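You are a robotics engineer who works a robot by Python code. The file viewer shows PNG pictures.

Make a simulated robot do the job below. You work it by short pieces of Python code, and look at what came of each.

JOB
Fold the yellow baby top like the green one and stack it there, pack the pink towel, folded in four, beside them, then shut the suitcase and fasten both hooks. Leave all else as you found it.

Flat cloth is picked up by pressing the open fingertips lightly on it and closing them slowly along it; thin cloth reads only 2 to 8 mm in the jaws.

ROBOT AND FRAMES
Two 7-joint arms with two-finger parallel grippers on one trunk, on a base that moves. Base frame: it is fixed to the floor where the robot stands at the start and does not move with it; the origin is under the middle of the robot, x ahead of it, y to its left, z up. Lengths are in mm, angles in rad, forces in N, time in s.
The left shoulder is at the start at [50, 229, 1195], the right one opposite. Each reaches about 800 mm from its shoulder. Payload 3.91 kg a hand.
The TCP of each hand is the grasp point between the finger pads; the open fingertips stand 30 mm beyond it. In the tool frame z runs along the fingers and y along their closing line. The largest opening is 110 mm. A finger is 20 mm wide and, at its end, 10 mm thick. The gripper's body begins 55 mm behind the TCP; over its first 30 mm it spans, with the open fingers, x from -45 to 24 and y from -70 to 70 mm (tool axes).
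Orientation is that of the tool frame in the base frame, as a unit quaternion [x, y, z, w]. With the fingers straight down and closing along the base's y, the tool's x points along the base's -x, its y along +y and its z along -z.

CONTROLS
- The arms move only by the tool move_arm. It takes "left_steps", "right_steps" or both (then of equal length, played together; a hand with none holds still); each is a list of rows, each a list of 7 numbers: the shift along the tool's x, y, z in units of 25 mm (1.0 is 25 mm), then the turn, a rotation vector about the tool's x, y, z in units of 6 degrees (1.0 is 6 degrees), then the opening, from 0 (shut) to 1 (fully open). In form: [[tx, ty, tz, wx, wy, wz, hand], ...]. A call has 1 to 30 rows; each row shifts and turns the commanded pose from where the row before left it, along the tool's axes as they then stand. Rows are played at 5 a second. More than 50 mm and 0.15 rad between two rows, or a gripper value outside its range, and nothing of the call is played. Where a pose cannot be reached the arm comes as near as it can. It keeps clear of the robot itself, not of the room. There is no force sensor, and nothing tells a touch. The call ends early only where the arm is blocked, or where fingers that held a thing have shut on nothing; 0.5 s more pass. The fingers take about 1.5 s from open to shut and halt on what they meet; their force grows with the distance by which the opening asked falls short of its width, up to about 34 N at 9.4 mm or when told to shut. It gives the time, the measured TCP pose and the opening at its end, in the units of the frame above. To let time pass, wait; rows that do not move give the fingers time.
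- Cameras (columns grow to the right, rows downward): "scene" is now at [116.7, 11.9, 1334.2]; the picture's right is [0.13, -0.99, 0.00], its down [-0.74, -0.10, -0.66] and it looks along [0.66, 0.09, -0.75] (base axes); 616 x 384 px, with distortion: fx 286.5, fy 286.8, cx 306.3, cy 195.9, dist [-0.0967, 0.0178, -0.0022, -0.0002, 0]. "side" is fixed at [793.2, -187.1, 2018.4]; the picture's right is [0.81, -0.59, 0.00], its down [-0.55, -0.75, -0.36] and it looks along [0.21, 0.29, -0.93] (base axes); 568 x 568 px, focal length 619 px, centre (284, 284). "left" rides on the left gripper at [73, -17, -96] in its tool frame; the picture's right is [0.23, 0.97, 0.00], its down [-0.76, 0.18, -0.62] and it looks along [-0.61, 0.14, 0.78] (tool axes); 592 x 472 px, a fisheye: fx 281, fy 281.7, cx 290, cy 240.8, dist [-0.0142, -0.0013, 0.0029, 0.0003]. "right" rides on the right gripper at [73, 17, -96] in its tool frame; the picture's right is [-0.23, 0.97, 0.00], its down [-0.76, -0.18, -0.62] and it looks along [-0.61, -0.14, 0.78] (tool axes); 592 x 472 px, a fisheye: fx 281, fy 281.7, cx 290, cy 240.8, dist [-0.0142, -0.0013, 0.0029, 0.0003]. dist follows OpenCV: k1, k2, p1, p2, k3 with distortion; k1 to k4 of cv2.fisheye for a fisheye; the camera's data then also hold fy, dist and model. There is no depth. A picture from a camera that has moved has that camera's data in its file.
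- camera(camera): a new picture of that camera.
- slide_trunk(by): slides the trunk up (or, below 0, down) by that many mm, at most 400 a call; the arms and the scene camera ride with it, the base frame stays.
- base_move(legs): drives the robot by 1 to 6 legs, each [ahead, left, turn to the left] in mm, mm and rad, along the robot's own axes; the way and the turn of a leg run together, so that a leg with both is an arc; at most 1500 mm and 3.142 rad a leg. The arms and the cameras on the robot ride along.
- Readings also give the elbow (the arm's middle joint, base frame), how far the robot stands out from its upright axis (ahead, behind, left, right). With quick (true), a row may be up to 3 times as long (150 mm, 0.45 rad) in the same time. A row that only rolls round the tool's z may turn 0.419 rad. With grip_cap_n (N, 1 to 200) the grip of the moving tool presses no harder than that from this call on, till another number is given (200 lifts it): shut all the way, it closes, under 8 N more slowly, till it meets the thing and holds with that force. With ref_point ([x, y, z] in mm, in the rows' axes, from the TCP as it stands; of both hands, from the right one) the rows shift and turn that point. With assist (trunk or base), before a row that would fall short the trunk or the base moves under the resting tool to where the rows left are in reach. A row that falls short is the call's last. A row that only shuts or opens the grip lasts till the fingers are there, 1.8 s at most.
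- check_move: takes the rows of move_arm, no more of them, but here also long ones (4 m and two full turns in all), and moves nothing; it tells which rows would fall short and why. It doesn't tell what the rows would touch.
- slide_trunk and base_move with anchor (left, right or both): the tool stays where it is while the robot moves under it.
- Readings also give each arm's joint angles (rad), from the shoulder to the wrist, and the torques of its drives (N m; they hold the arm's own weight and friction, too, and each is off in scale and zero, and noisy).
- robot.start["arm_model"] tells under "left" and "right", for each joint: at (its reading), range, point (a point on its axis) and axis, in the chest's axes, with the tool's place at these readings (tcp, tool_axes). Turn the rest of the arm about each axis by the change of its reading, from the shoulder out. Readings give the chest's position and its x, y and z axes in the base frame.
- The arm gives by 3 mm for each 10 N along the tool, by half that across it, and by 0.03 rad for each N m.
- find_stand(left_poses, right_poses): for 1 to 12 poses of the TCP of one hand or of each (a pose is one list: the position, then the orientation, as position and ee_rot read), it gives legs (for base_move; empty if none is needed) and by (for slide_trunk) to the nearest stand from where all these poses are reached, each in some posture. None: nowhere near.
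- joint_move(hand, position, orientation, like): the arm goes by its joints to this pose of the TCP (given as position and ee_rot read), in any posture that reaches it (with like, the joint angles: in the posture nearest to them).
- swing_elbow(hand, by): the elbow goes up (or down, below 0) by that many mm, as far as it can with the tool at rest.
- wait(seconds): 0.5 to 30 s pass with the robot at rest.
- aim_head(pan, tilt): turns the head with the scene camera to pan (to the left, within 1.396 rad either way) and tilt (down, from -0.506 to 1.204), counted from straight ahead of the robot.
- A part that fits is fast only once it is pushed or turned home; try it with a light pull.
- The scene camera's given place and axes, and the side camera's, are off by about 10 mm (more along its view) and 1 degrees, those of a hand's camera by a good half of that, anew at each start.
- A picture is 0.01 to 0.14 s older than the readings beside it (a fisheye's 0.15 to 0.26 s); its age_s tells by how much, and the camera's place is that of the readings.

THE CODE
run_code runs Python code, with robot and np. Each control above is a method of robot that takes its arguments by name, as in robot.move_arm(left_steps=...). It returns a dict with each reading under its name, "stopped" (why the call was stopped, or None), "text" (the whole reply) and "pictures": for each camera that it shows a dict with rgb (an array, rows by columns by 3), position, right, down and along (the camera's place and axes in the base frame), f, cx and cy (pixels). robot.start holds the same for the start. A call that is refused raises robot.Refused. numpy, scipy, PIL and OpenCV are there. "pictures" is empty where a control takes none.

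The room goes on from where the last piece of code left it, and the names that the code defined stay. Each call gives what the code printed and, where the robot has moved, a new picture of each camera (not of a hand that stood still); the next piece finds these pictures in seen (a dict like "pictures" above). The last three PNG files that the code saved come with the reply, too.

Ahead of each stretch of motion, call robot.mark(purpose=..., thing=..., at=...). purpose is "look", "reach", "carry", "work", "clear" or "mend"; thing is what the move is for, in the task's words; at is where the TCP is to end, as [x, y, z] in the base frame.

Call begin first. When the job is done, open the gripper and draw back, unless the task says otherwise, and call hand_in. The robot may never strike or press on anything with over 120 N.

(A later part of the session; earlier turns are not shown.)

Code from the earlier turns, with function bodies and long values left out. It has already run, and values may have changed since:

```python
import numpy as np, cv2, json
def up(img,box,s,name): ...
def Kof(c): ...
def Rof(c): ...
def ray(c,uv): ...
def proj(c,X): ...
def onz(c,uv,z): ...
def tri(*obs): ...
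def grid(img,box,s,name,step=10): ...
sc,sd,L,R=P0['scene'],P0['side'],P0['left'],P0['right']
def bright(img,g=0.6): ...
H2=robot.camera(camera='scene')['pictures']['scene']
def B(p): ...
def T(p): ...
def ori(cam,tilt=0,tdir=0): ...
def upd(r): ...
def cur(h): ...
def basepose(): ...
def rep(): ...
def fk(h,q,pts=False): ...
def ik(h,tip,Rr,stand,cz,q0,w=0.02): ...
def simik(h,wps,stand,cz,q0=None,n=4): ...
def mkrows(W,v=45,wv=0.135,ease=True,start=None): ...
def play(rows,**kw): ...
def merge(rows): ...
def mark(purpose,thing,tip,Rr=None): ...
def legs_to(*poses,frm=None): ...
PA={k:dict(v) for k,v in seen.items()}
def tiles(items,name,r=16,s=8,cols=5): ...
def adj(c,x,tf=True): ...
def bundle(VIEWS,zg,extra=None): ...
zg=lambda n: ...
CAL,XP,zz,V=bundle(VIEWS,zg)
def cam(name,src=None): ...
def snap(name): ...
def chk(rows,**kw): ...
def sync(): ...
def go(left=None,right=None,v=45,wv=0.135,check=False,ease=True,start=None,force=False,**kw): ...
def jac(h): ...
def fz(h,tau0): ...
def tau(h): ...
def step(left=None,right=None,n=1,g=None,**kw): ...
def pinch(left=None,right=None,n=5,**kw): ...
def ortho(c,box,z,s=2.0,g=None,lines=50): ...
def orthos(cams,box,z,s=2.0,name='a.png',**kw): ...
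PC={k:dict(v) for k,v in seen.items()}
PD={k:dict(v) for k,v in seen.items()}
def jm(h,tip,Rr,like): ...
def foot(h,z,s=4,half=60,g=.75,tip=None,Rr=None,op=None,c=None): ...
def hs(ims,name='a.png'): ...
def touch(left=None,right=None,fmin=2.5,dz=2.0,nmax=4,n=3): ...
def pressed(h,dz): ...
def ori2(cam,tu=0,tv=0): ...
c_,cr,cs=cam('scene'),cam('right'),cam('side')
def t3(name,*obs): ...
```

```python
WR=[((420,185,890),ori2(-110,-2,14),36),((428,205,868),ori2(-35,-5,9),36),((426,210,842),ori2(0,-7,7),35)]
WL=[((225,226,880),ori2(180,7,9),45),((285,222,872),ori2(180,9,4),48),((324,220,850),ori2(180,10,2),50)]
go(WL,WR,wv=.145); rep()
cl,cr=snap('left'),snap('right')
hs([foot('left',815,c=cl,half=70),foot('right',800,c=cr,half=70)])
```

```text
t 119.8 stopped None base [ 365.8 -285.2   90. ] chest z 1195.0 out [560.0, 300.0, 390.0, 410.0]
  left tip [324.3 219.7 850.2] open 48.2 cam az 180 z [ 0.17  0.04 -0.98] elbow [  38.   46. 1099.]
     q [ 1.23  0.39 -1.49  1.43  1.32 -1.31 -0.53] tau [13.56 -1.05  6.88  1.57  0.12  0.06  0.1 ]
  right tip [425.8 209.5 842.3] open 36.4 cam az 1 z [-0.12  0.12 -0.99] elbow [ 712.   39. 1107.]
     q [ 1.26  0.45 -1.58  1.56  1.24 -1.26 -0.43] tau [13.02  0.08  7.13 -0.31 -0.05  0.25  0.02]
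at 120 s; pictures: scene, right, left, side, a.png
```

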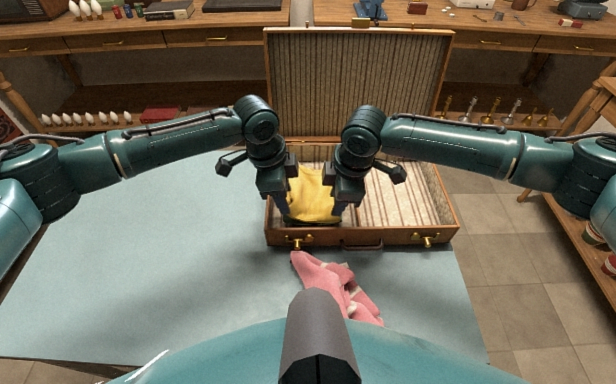

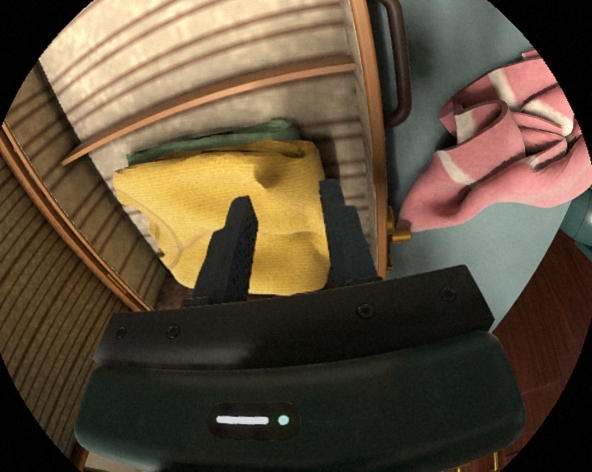

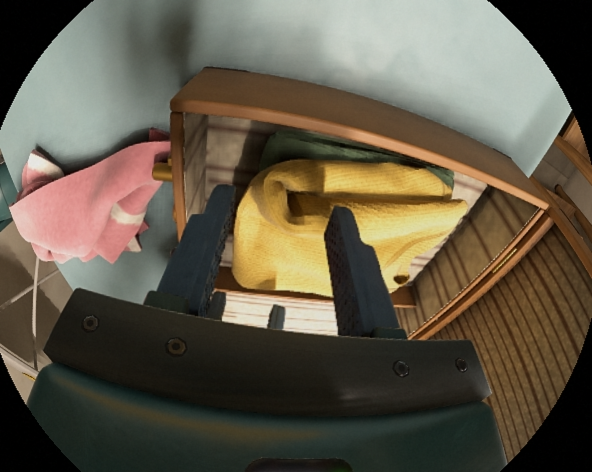

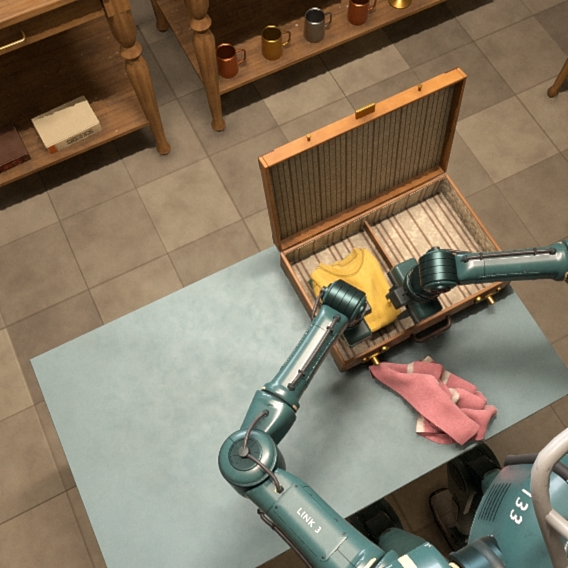

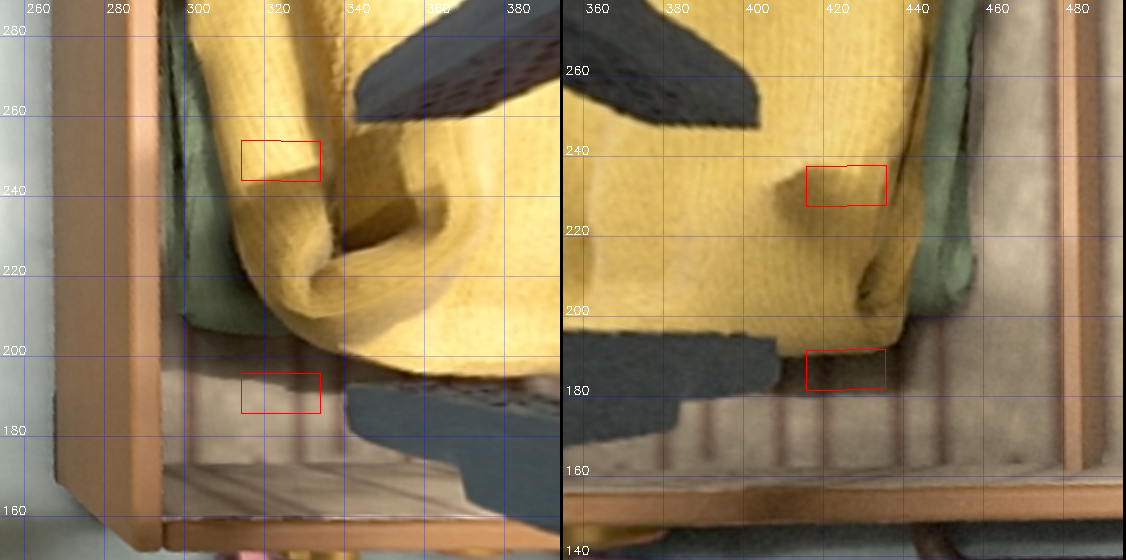

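```python
grid(seen['left']['rgb'],(220,120,480,310),4,'a.png'); grid(seen['right']['rgb'],(100,100,400,310),4,'b.png')
sc_=cam('scene'); cs=cam('side')
print('case FL top (left cam)',onz(cl,(171,106),830),'inner',onz(cl,(184,112),830))
print('front rim (right cam)',onz(cr,(368,120),830),onz(cr,(381,120),830))
for z in (810,820,830,840): print(z,onz(cl,(273,172),z).round(0),onz(cl,(277,222),z).round(0),'side',onz(cs,(347.5,333),z).round(0),onz(cs,(352,323.5),z).round(0))
for z in (790,800,810): print(z,onz(cr,(313,143),z).round(0),onz(cr,(322,200),z).round(0))
```

```text
case FL top (left cam) [284.88 157.41 830.  ] inner [287.56 164.22 830.  ]
front rim (right cam) [460.91 161.26 830.  ] [460.34 154.82 830.  ]
810 [329. 215. 810.] [371. 225. 810.] side [319. 217. 810.] [337. 230. 810.]
820 [322. 214. 820.] [361. 224. 820.] side [317. 214. 820.] [335. 228. 820.]
830 [315. 213. 830.] [352. 222. 830.] side [315. 212. 830.] [332. 225. 830.]
840 [308. 212. 840.] [342. 220. 840.] side [312. 210. 840.] [330. 223. 840.]
790 [432. 194. 790.] [384. 196. 790.]
800 [437. 193. 800.] [391. 195. 800.]
810 [442. 192. 810.] [399. 194. 810.]
at 120 s; pictures: a.png, b.png
```

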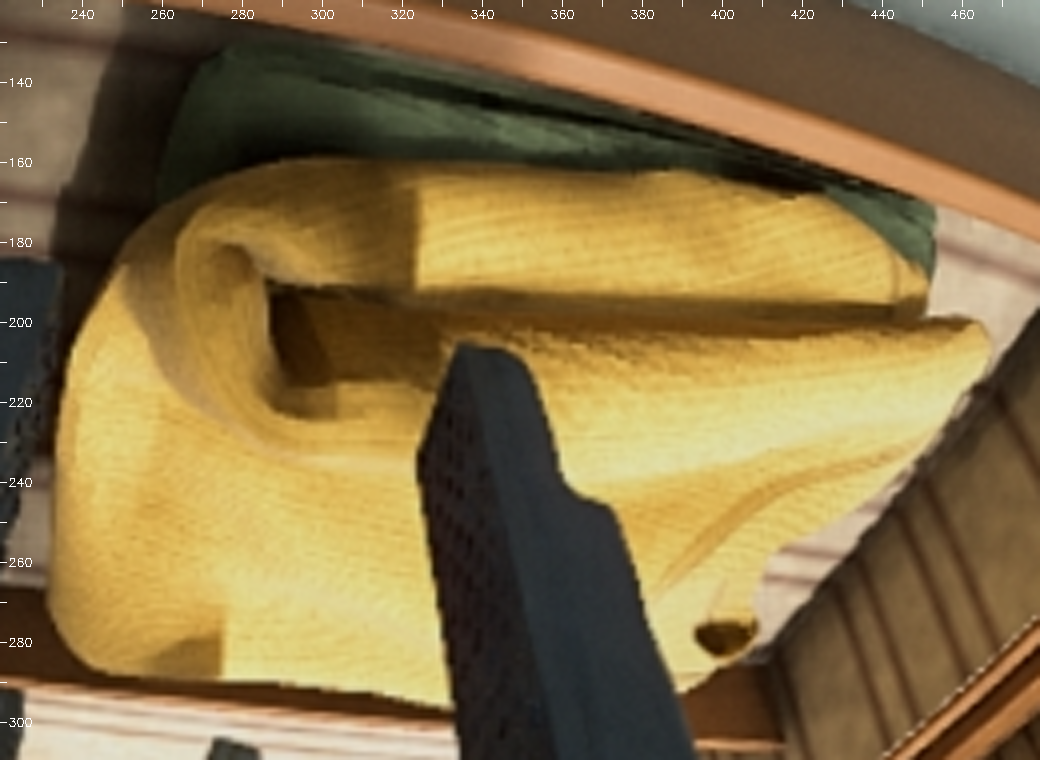

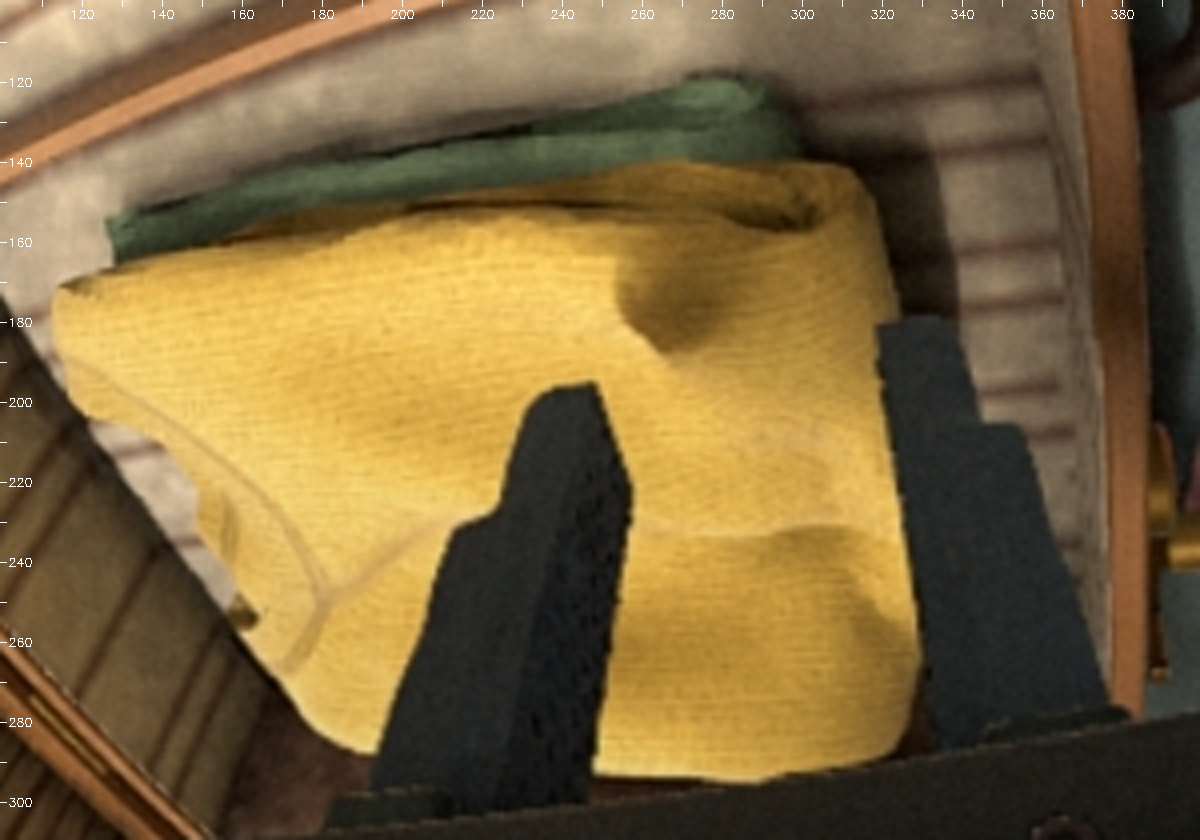

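```python
mark('mend','yellow baby top: take the right corner',(422,220,792))
go(None,[((422,209,812),ori2(0,-10,5),36)],v=20)
ok=touch(None,(422,208.5,793),fmin=3.5,dz=2.5,nmax=4); rep()
```

```text
0 {'right': ([421.4, 208.7, 796.0], np.float64(5.3))}
t 122.3 stopped None base [ 365.8 -285.2   90. ] chest z 1195.6 out [560.0, 300.0, 390.0, 400.0]
  left tip [323.8 219.9 849.9] open 48.2 cam az 180 z [ 0.17  0.03 -0.98] elbow [  39.   45. 1099.]
     q [ 1.23  0.39 -1.49  1.42  1.33 -1.32 -0.54] tau [13.51 -2.11  7.08  1.34  0.29 -0.1   0.02]
  right tip [421.4 208.7 796. ] open 36.4 cam az 0 z [-0.18  0.1  -0.98] elbow [ 707.   33. 1085.]
     q [ 1.18  0.43 -1.6   1.46  1.24 -1.15 -0.5 ] tau [ 9.95  0.26  4.76 -0.39  0.04  0.19  0.04]
at 123 s; pictures: scene, right, side
```

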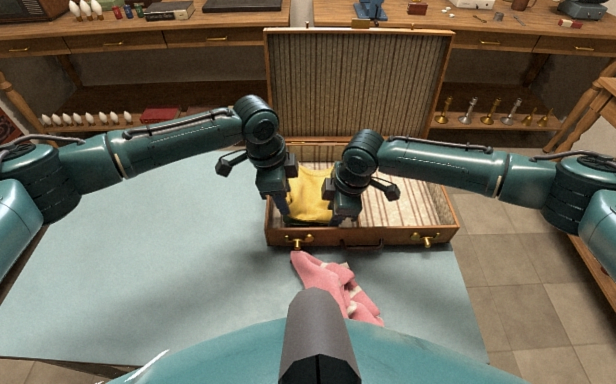

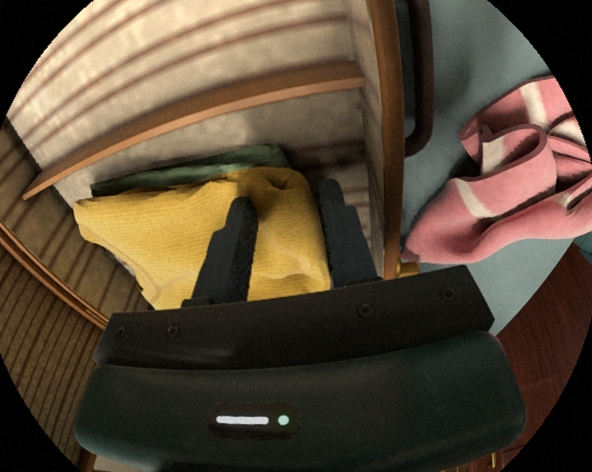

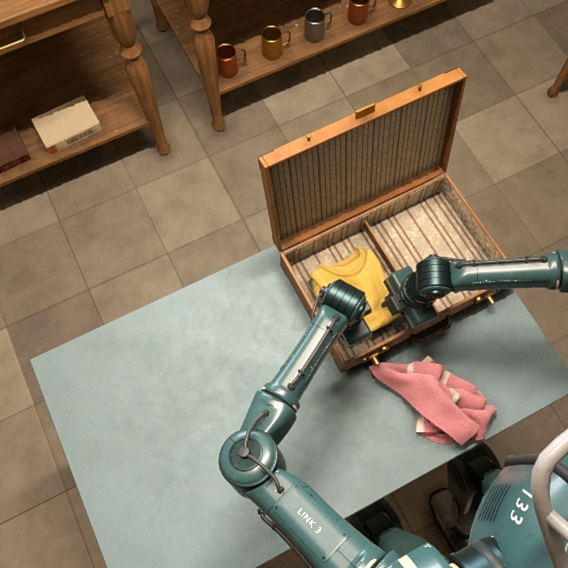

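```python
mark('mend','yellow baby top: stroke the rolled corner flat',(326,213,802))
W=[((362,213,848),ori2(180,24,4),38),((372,213,822),ori2(180,28,4),36),((366,213,808),ori2(180,27,4),36),((345,213,804),ori2(180,19,4),36),((326,213,802),ori2(180,10,4),36)]
go(W,None,v=16,wv=.1); rep()
```

```text
t 125.7 stopped None base [ 365.8 -285.2   90. ] chest z 1195.1 out [540.0, 300.0, 390.0, 400.0]
  left tip [326.1 212.3 803.1] open 35.8 cam az 179 z [ 0.18  0.08 -0.98] elbow [  39.   37. 1076.]
     q [ 1.15  0.39 -1.53  1.42  1.22 -1.21 -0.52] tau [13.28 -1.48  6.16  0.91  0.08 -0.18  0.02]
  right tip [420.9 208.8 796.1] open 36.4 cam az 0 z [-0.18  0.1  -0.98] elbow [ 707.   33. 1085.]
     q [ 1.18  0.43 -1.6   1.46  1.24 -1.15 -0.5 ] tau [ 9.9   0.21  4.79 -0.86  0.14 -0.07  0.  ]
at 126 s; pictures: scene, left, side
```

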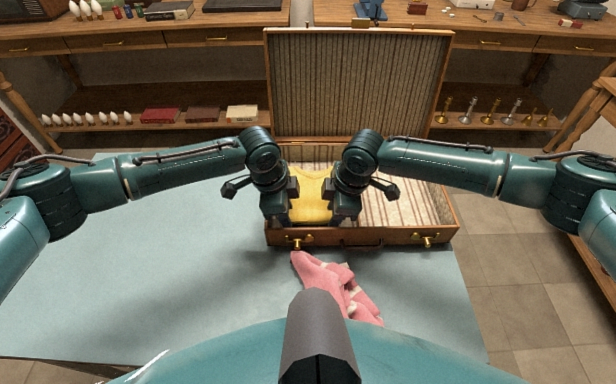

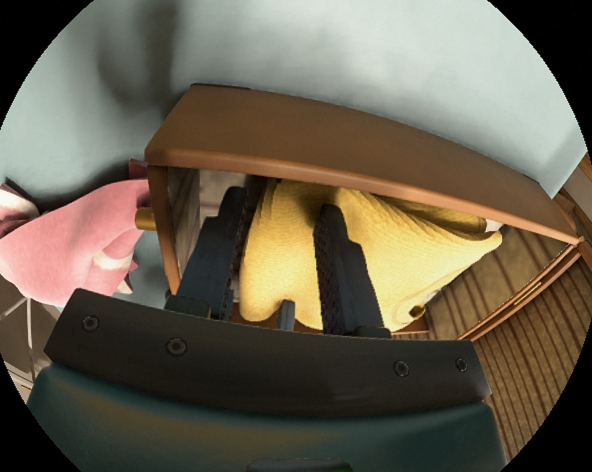

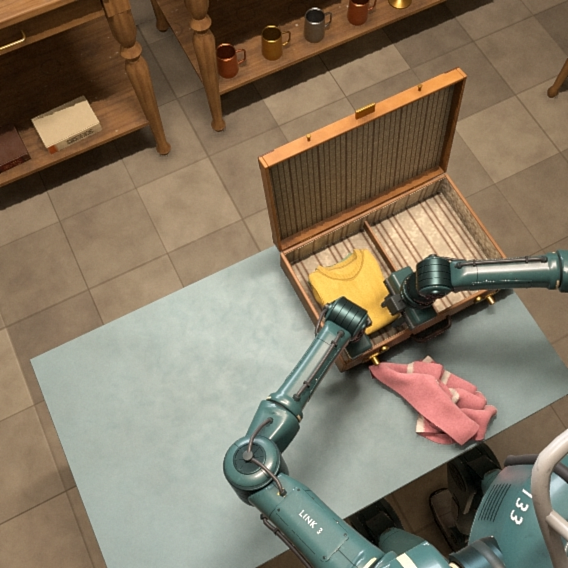

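```python
cr=snap('right')
grid(seen['left']['rgb'],(220,150,520,345),4,'a.png'); grid(cr['rgb'],(60,130,360,320),4,'b.png'); orthos(['scene','side'],(270,160,490,440),803,2.6,'c.png')
```

```text
at 126 s; pictures: a.png, b.png, c.png
```

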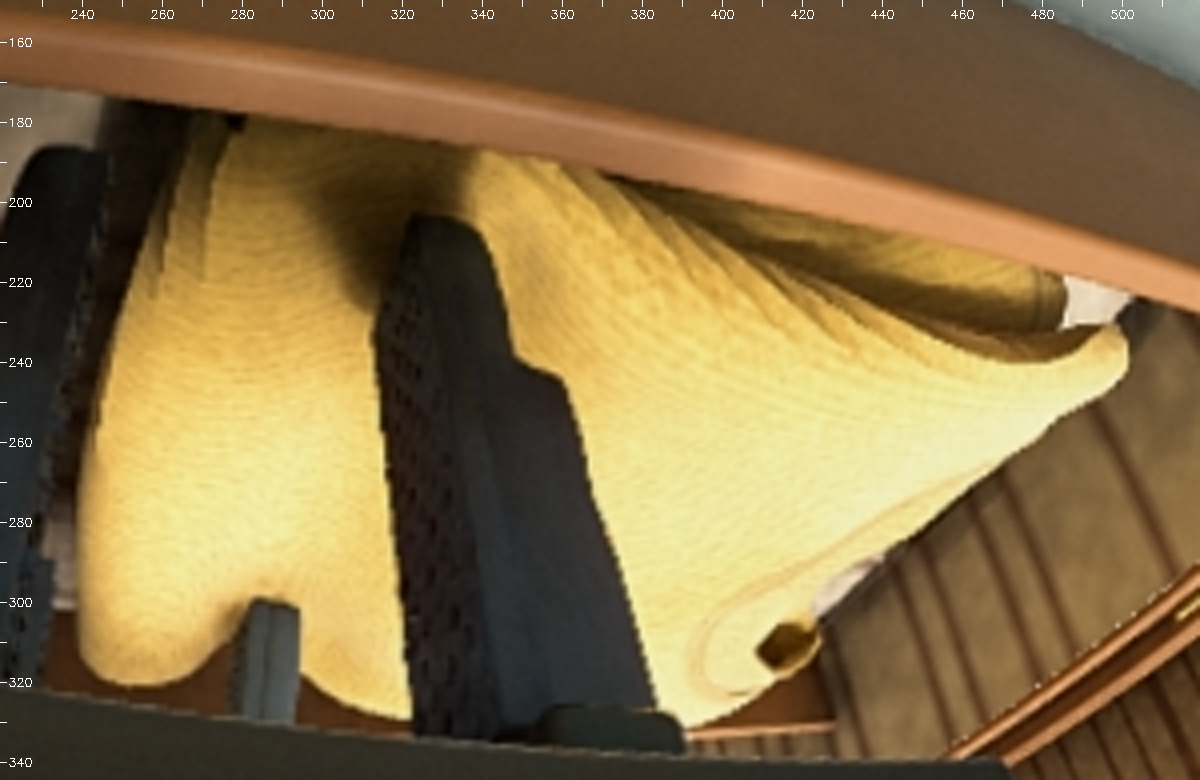

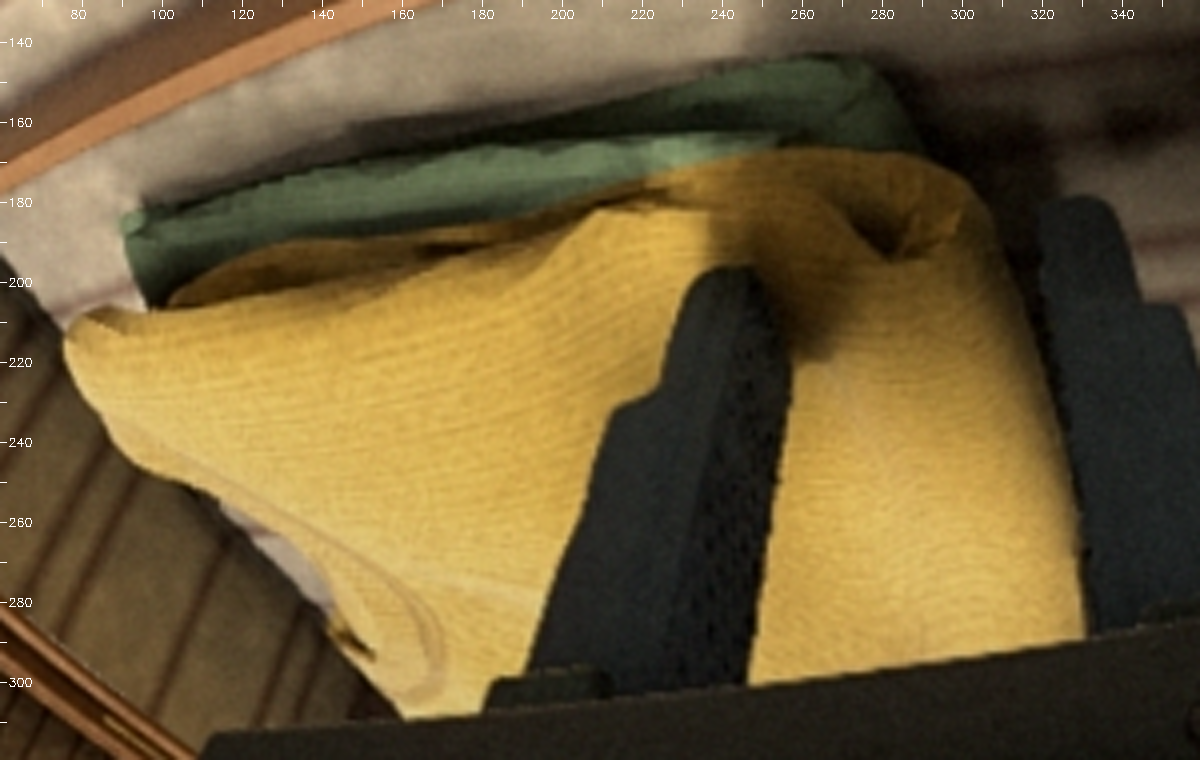

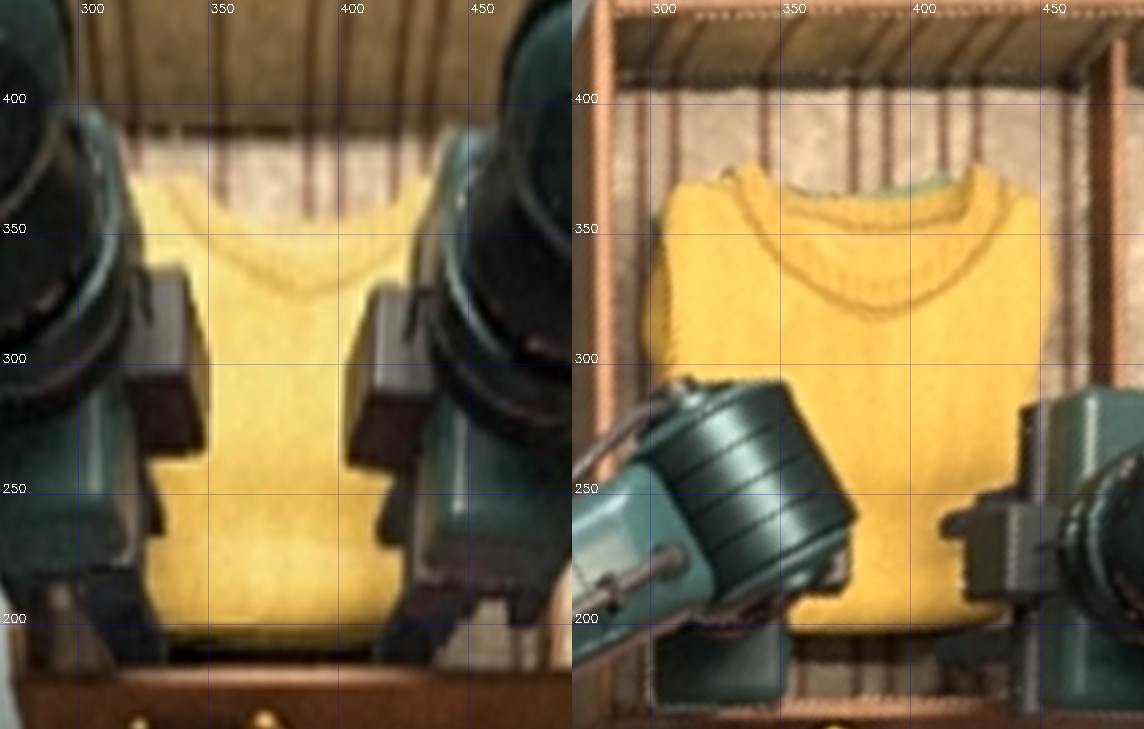

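```python
mark('clear','yellow baby top',(290,205,885))
go([((323,213,835),ori2(180,10,4),36),((290,205,885),ori2(180,10,6),36)],None,v=35); rep()
cl=snap('left'); grid(cl['rgb'],(200,150,480,330),4,'a.png'); orthos([snap('scene'),snap('side')],(270,160,490,440),803,2.6,'c.png')
```

```text
t 127.1 stopped None base [ 365.8 -285.2   90. ] chest z 1195.1 out [540.0, 300.0, 440.0, 400.0]
  left tip [290.1 205.8 884.7] open 35.8 cam az 179 z [ 0.18  0.1  -0.98] elbow [  -7.   30. 1112.]
     q [ 1.25  0.55 -1.45  1.65  1.29 -1.35 -0.47] tau [13.27 -1.49  7.    1.01  0.2  -0.04  0.  ]
  right tip [421.1 208.9 796. ] open 36.4 cam az 0 z [-0.18  0.1  -0.98] elbow [ 707.   33. 1085.]
     q [ 1.18  0.43 -1.6   1.46  1.24 -1.15 -0.5 ] tau [10.05  0.04  4.69 -0.42  0.15 -0.05  0.03]
at 127 s; pictures: scene, left, side, a.png, c.png
```

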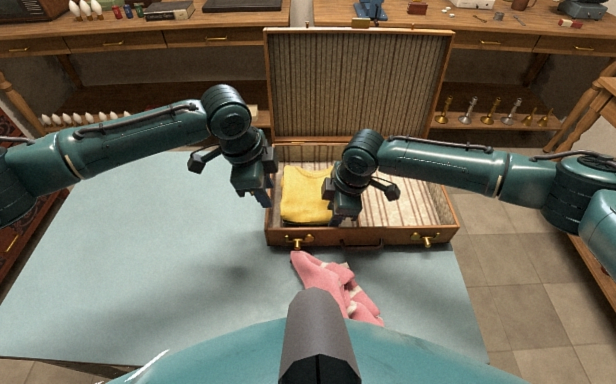

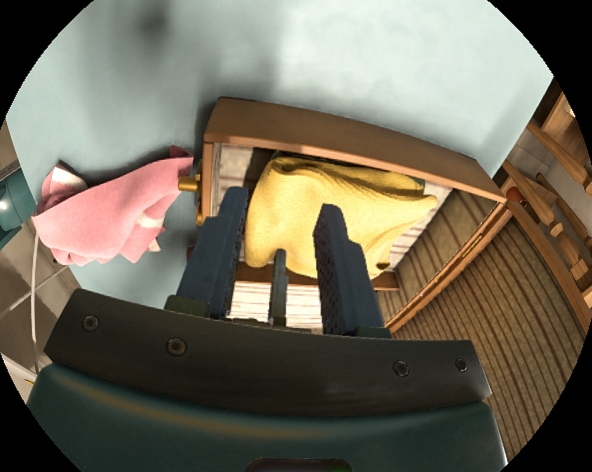

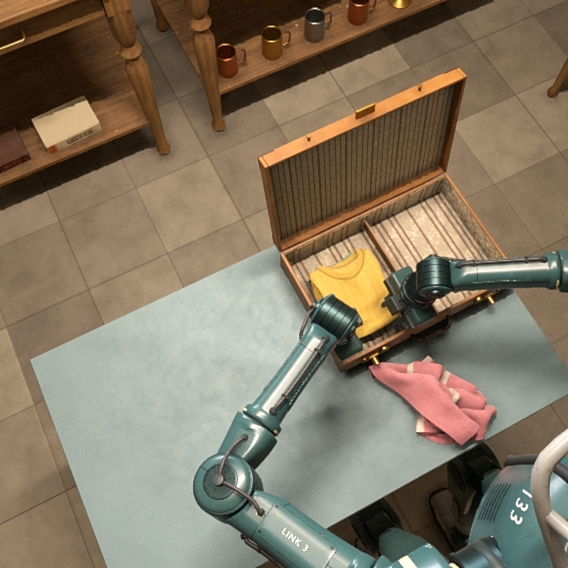

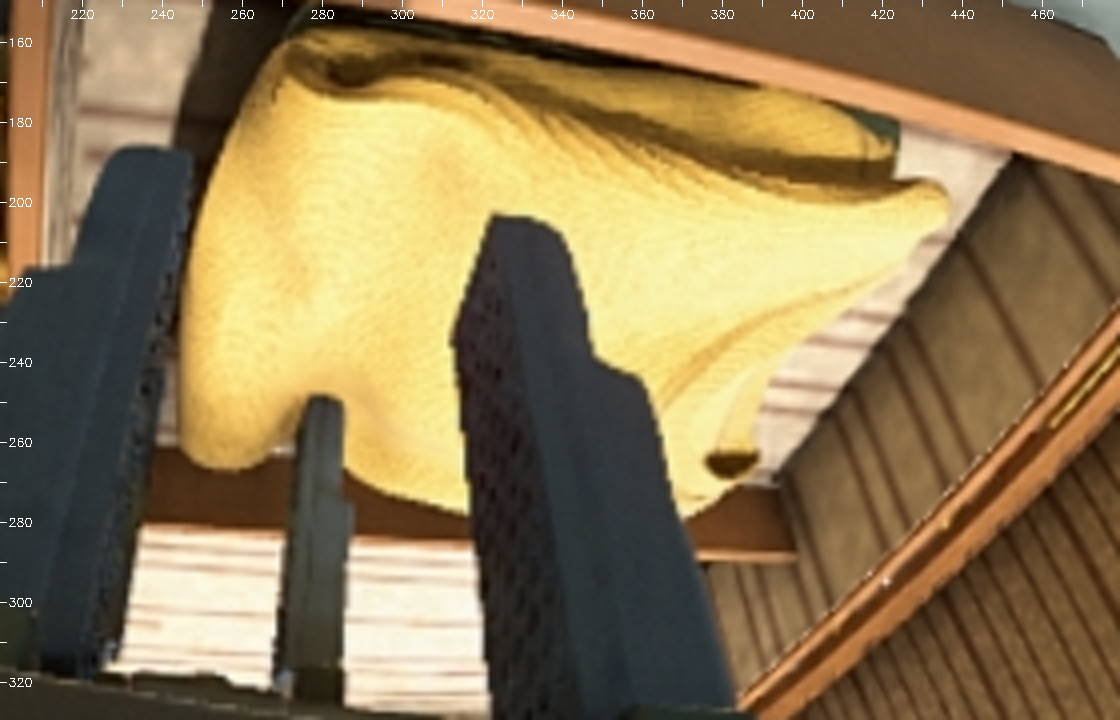

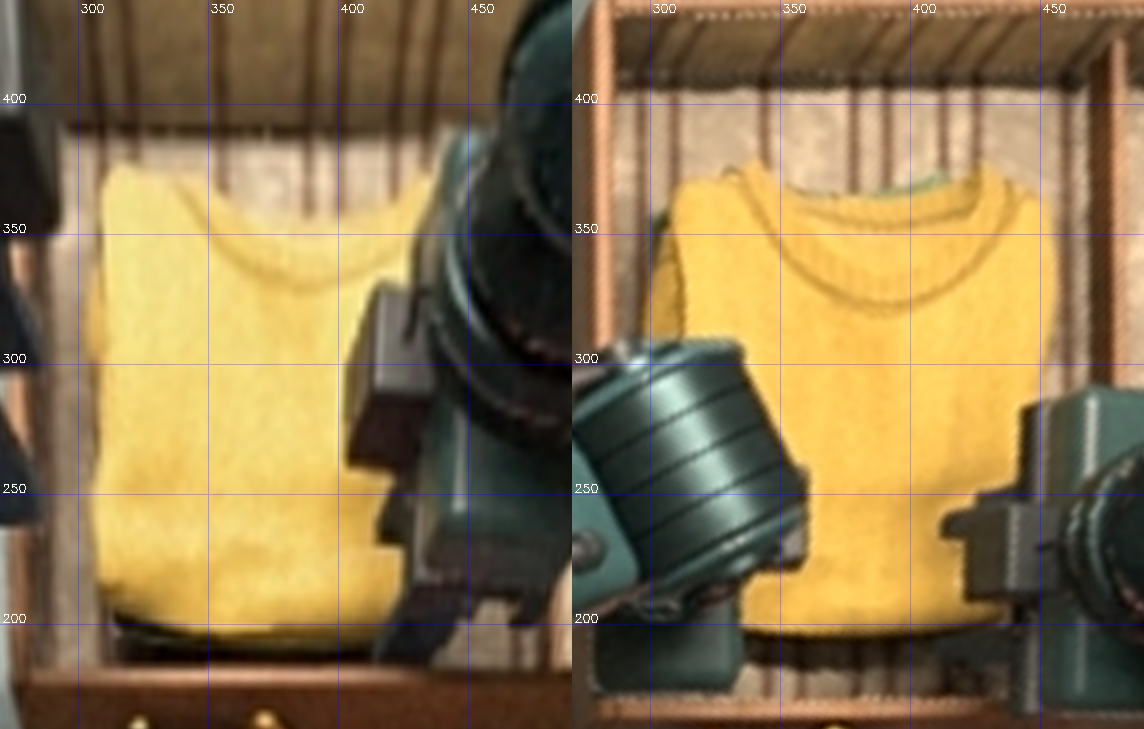

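```python
cl,c_,cs=cam('left'),cam('scene'),cam('side')
t3('L shoulder',(cl,(435,197)),(c_,proj(c_,(316,375,803))),(cs,proj(cs,(312,369,803))))
t3('collar bottom',(cl,(363,256)),(c_,proj(c_,(388,328,803))),(cs,proj(cs,(390,323,803))))
t3('collar R',(cl,(388,265)),(cs,proj(cs,(429,377,803))))
t3('roll',(cl,(392,172)),(cs,proj(cs,(298,322,803))))
t3('FL corner',(cl,(270,163)),(c_,proj(c_,(308,212,803))))
grid(seen['scene']['rgb'],(265,150,345,240),10,'a.png',5)
```

```text
L shoulder [315. 368. 806.] 2.7
collar bottom [387. 313. 824.] 2.9
collar R [431. 376. 801.] 1.8
roll [305. 321. 791.] 6.4
FL corner [309. 204. 813.] 0.3
at 127 s; pictures: a.png
```

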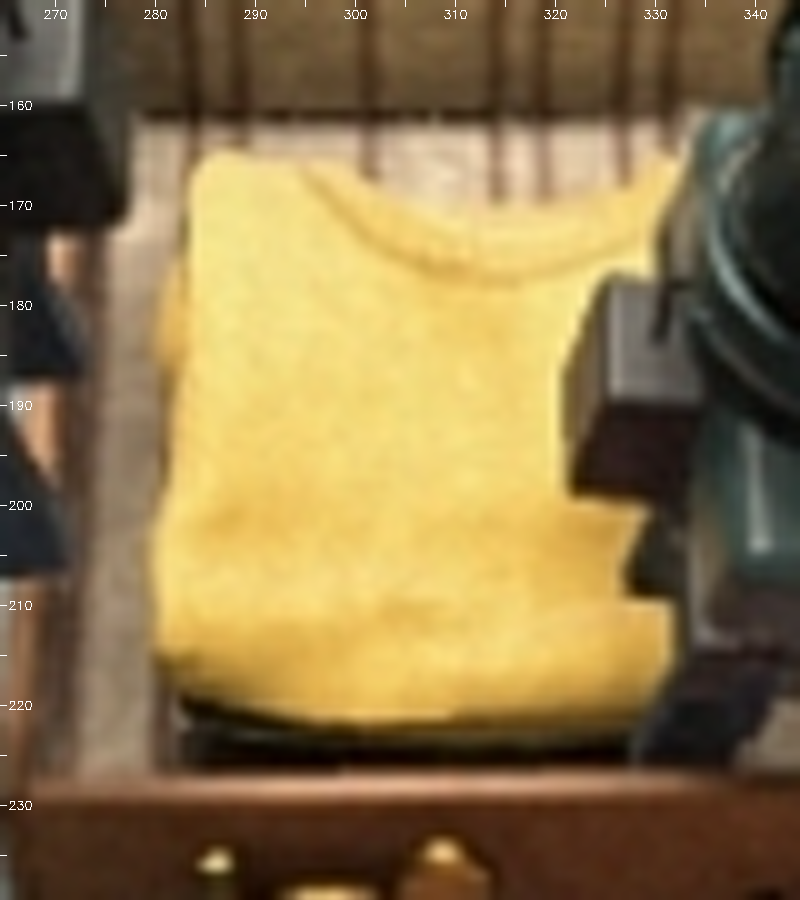

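```python
mark('clear','yellow baby top',(470,90,900))
go(None,[((424,210,835),ori2(0,-10,5),36),((445,170,885),ori2(0,-7,4),40),((470,70,900),ori2(0,0,0),44)],v=35,start={'right':pressed('right',3)}); rep()
PF={k:snap(k) for k in('scene','side','left','right')}
orthos([PF['scene'],PF['side']],(270,160,490,440),803,2.2,'c.png')
orthos([adj(sd,CAL['side']),PF['right'],PF['left']],(310,-110,570,150),785,2.2,'a.png')
```

```text
t 129.1 stopped None base [ 365.8 -285.2   90. ] chest z 1195.0 out [540.0, 300.0, 440.0, 460.0]
  left tip [290.1 206.2 884.2] open 35.8 cam az 180 z [ 0.18  0.1  -0.98] elbow [  -7.   30. 1112.]
     q [ 1.25  0.54 -1.45  1.65  1.29 -1.35 -0.48] tau [13.11 -1.11  7.14  1.34  0.1   0.01  0.06]
  right tip [470.1  69.8 901.1] open 42.4 cam az -0 z [ 0.   -0.01 -1.  ] elbow [ 765.   18. 1138.]
     q [ 1.35  0.64 -1.59  2.1   1.35 -1.53 -0.11] tau [ 9.59 -0.36  6.36 -0.55  0.09  0.07 -0.01]
at 129 s; pictures: scene, right, side, c.png, a.png
```

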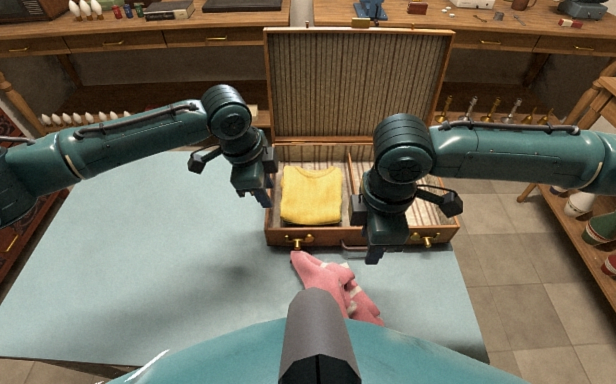

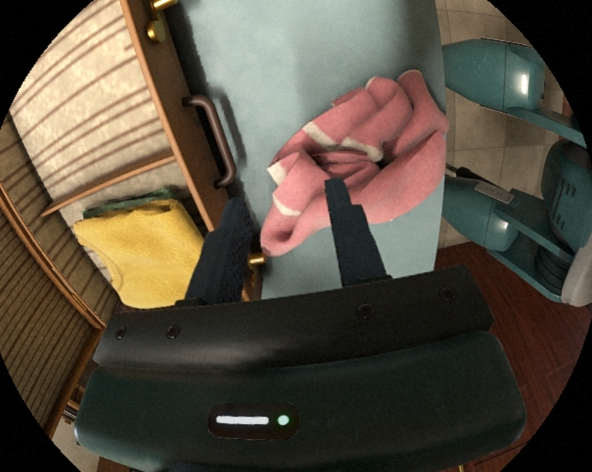

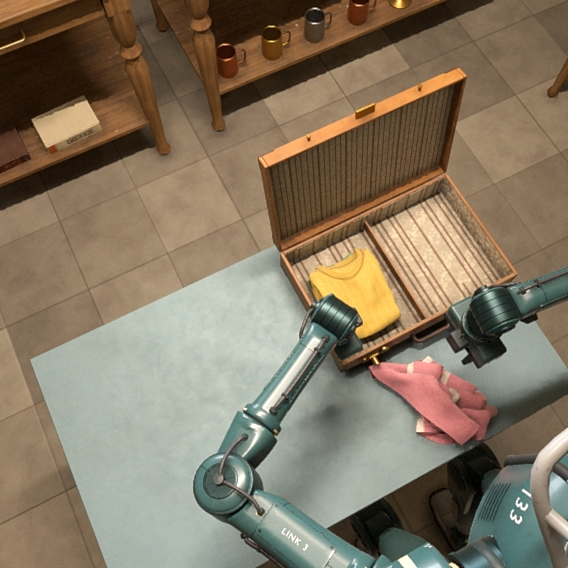

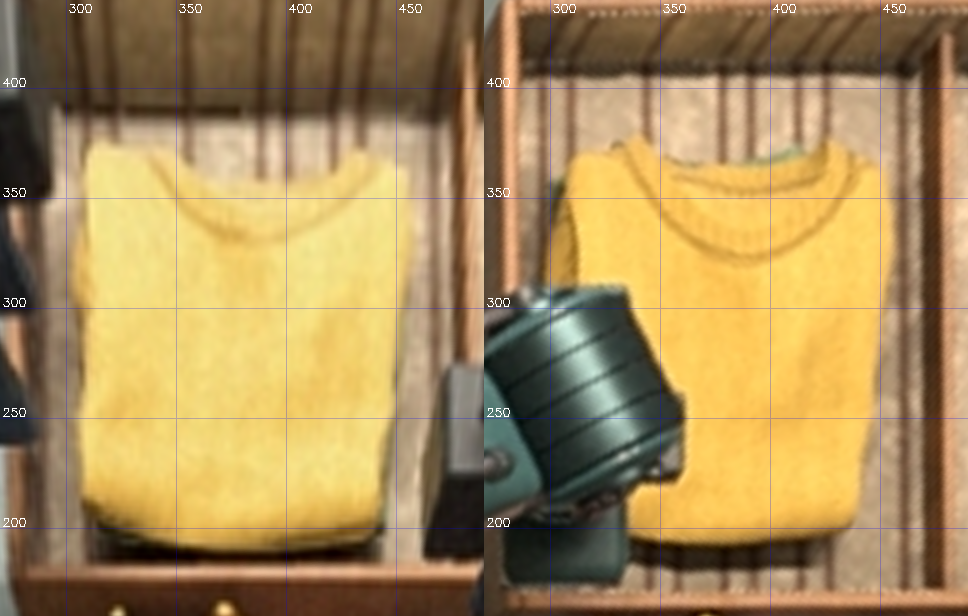

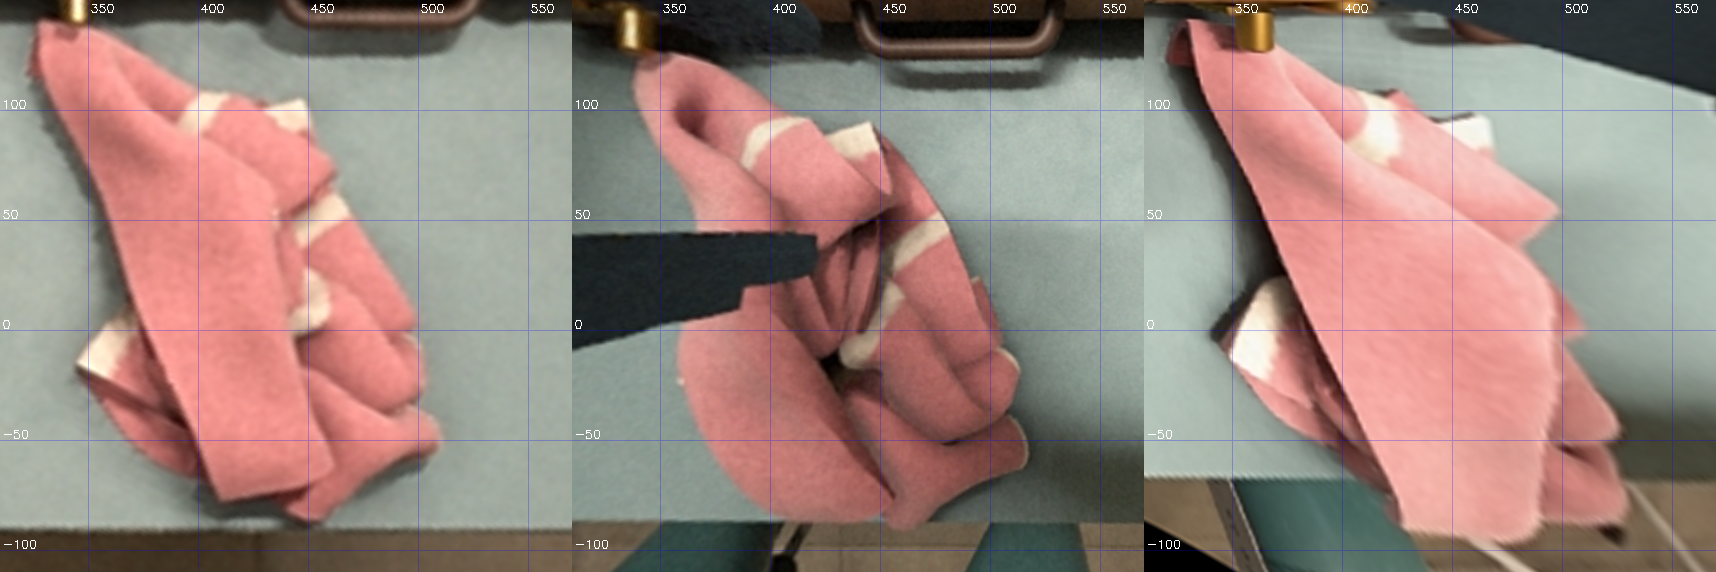

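```python
grid(PF['right']['rgb'],(245,55,465,270),5,'a.png'); grid(PF['left']['rgb'],(25,135,205,275),6,'b.png')
def crop(img,box,s): 
    x0,y0,x1,y1=box; return cv2.resize(img[y0:y1,x0:x1],None,fx=s,fy=s,interpolation=cv2.INTER_CUBIC)
hs([crop(PD['scene']['rgb'],(410,235,545,350),6),crop(cr['rgb'],(395,60,592,275),3)],'c.png')
```

```text
at 129 s; pictures: a.png, b.png, c.png
```

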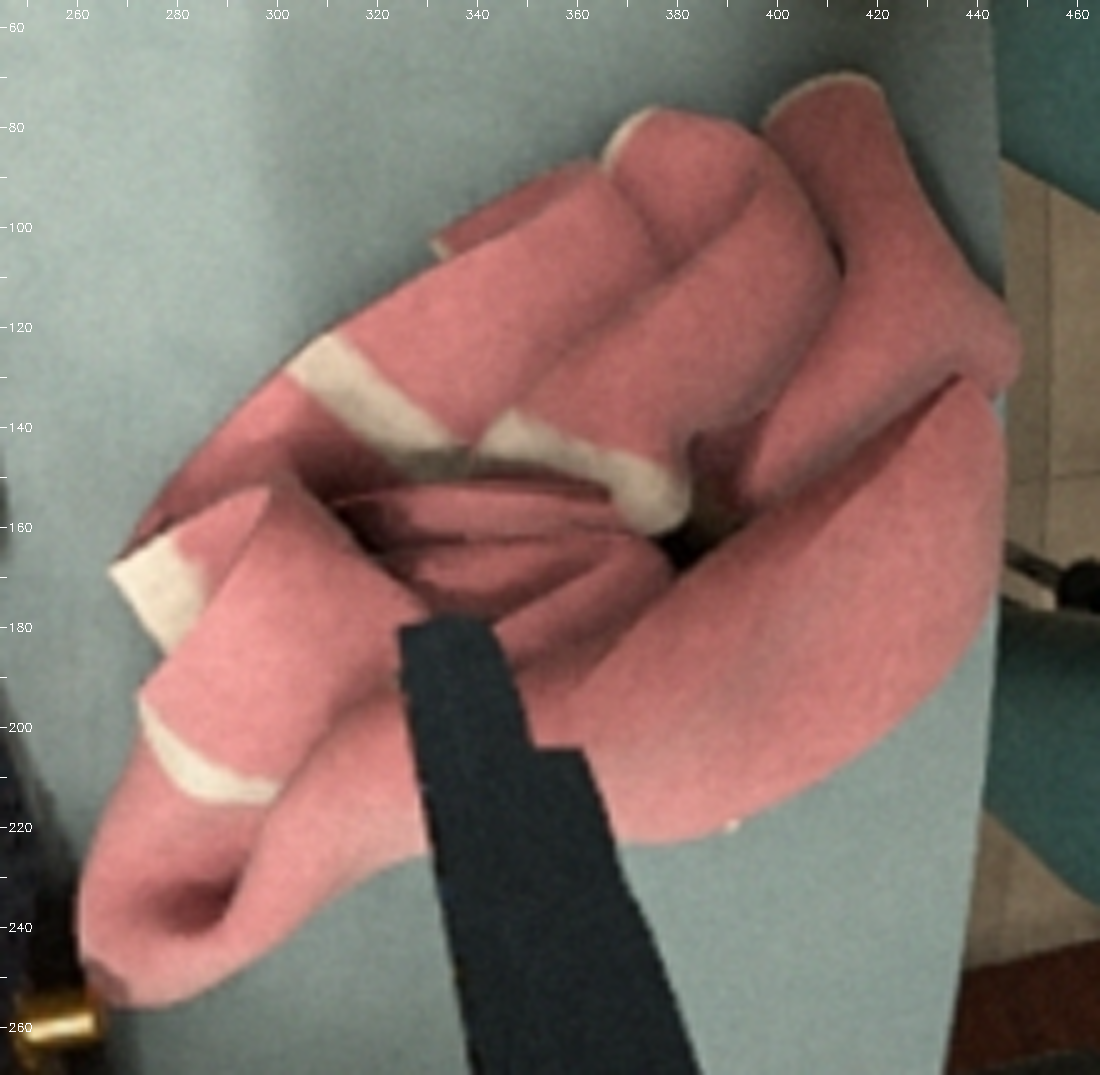

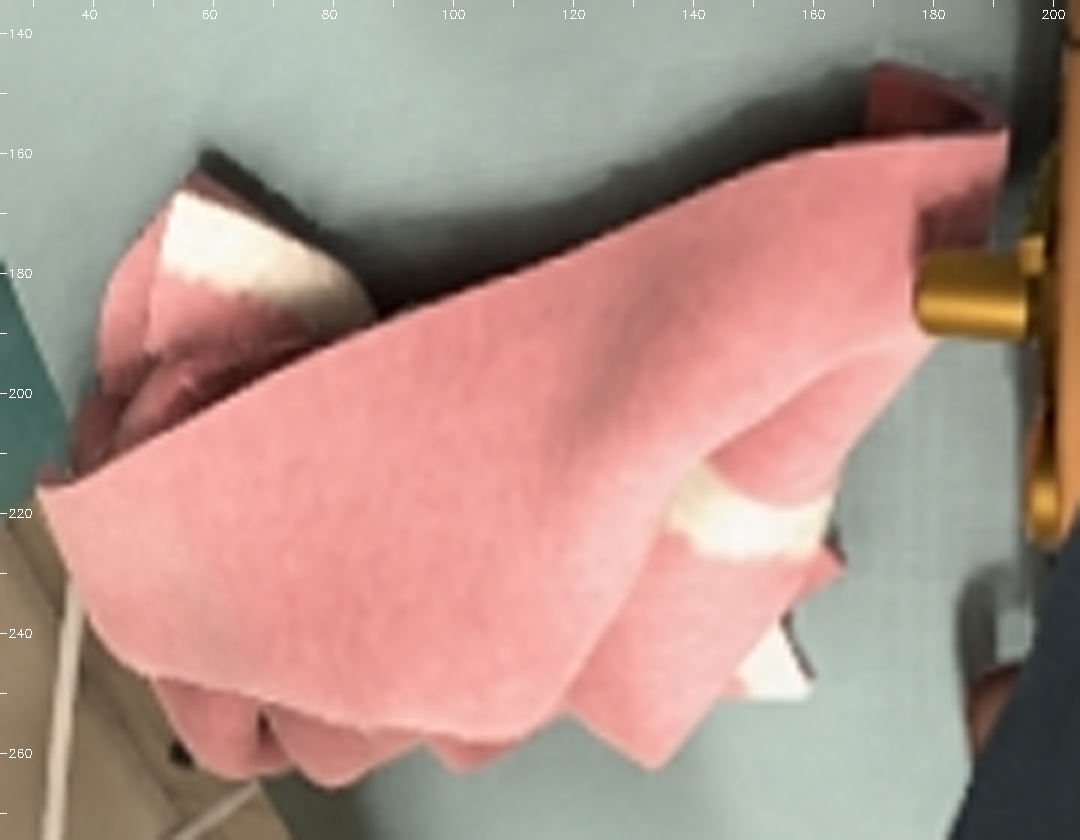

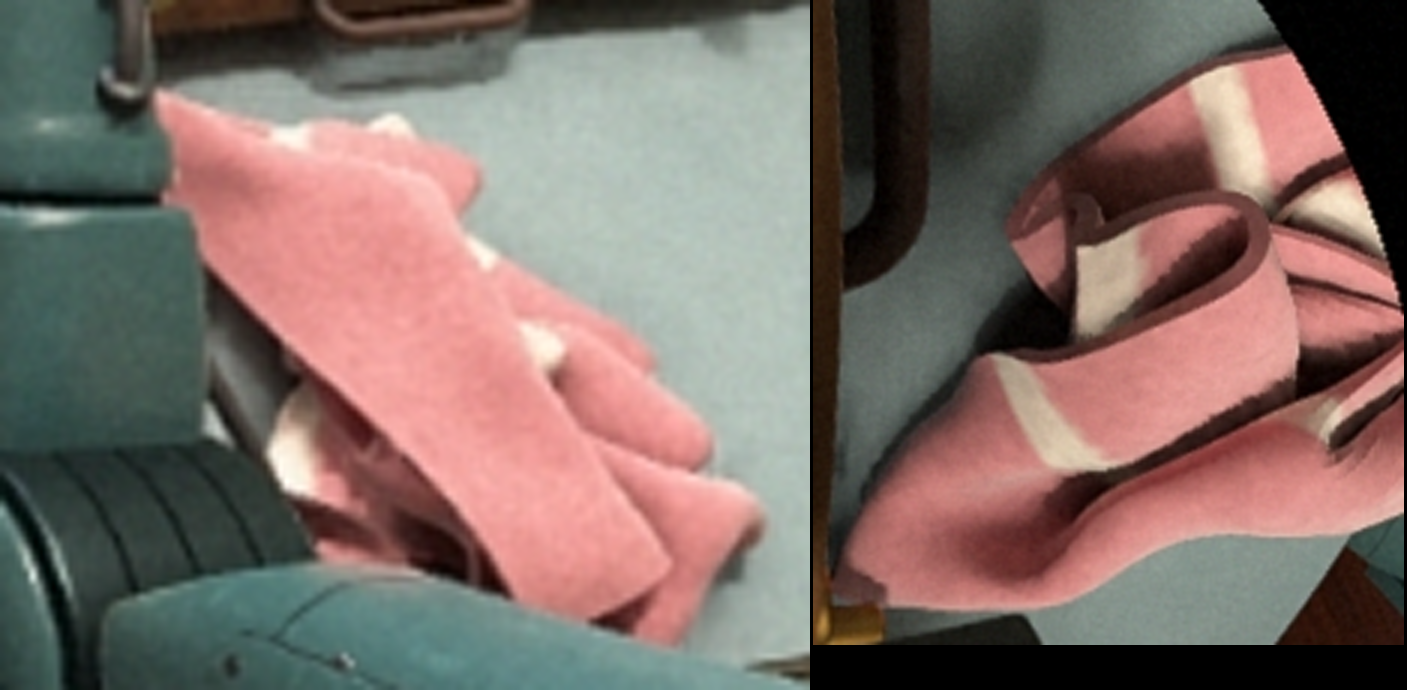

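```python
s0=adj(sd,CAL['side']); cD=adj(PD['scene'],CAL['scene']); cC=adj(PC['scene'],CAL['scene']); cA=adj(PA['scene'],CAL['scene']); fl,fr=PF['left'],PF['right']
t3('C1',(s0,(461.7,445)),(fl,(31.3,215)),(cC,(484,310.5)))
t3('C1 next',(s0,(479,426)),(fl,(49,247)),(cC,(505,331.5)),(cD,(521.5,329)))
t3('tip',(s0,(369,367)),(fl,(192.3,156)),(cD,(435.5,250)))
t3('C2',(s0,(372.5,378.5)),(fl,(171,145)),(cC,(538,266)))
t3('white corner',(s0,(416,431.7)),(fl,(54,166.5)),(cC,(494,279.5)))
t3('white 2',(s0,(428,356)),(fl,(160,250)),(fr,(266,169)),(cC,(573,312.5)))
t3('loop',(s0,(443,366)),(fl,(133,263)),(fr,(299,151)))
for uv in [(60,203),(100,182),(140,164)]:
    # edge heights: intersect left ray with the side camera's edge plane
    n=np.cross(ray(s0,(461.7,445)),ray(s0,(372,375))); d=ray(fl,uv); t=((s0['position']-fl['position'])@n)/(d@n); print('edge',(fl['position']+t*d).round(0))
hs([crop(bright(sc['rgb'],.8),(350,70,430,115),10),crop(bright(PA['scene']['rgb'],.8),(290,80,365,130),10)],'a.png')
hs([crop(bright(H2['rgb'],.8),(505,210,595,260),10),crop(bright(PF['scene']['rgb'],.8),(280,240,390,330),6)],'b.png')
```

```text
C1 [412. -80. 790.] 4.4
C1 next [458. -64. 800.] 4.8
tip [344. 136. 777.] 10.3
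C2 [329. 116. 763.] 4.3
white corner [349. -18. 778.] 4.1
white 2 [446.  99. 793.] 5.0
loop [461.  66. 806.] 6.7
edge [358.  19. 826.]
edge [344.  61. 811.]
edge [332.  98. 799.]
at 129 s; pictures: a.png, b.png
```

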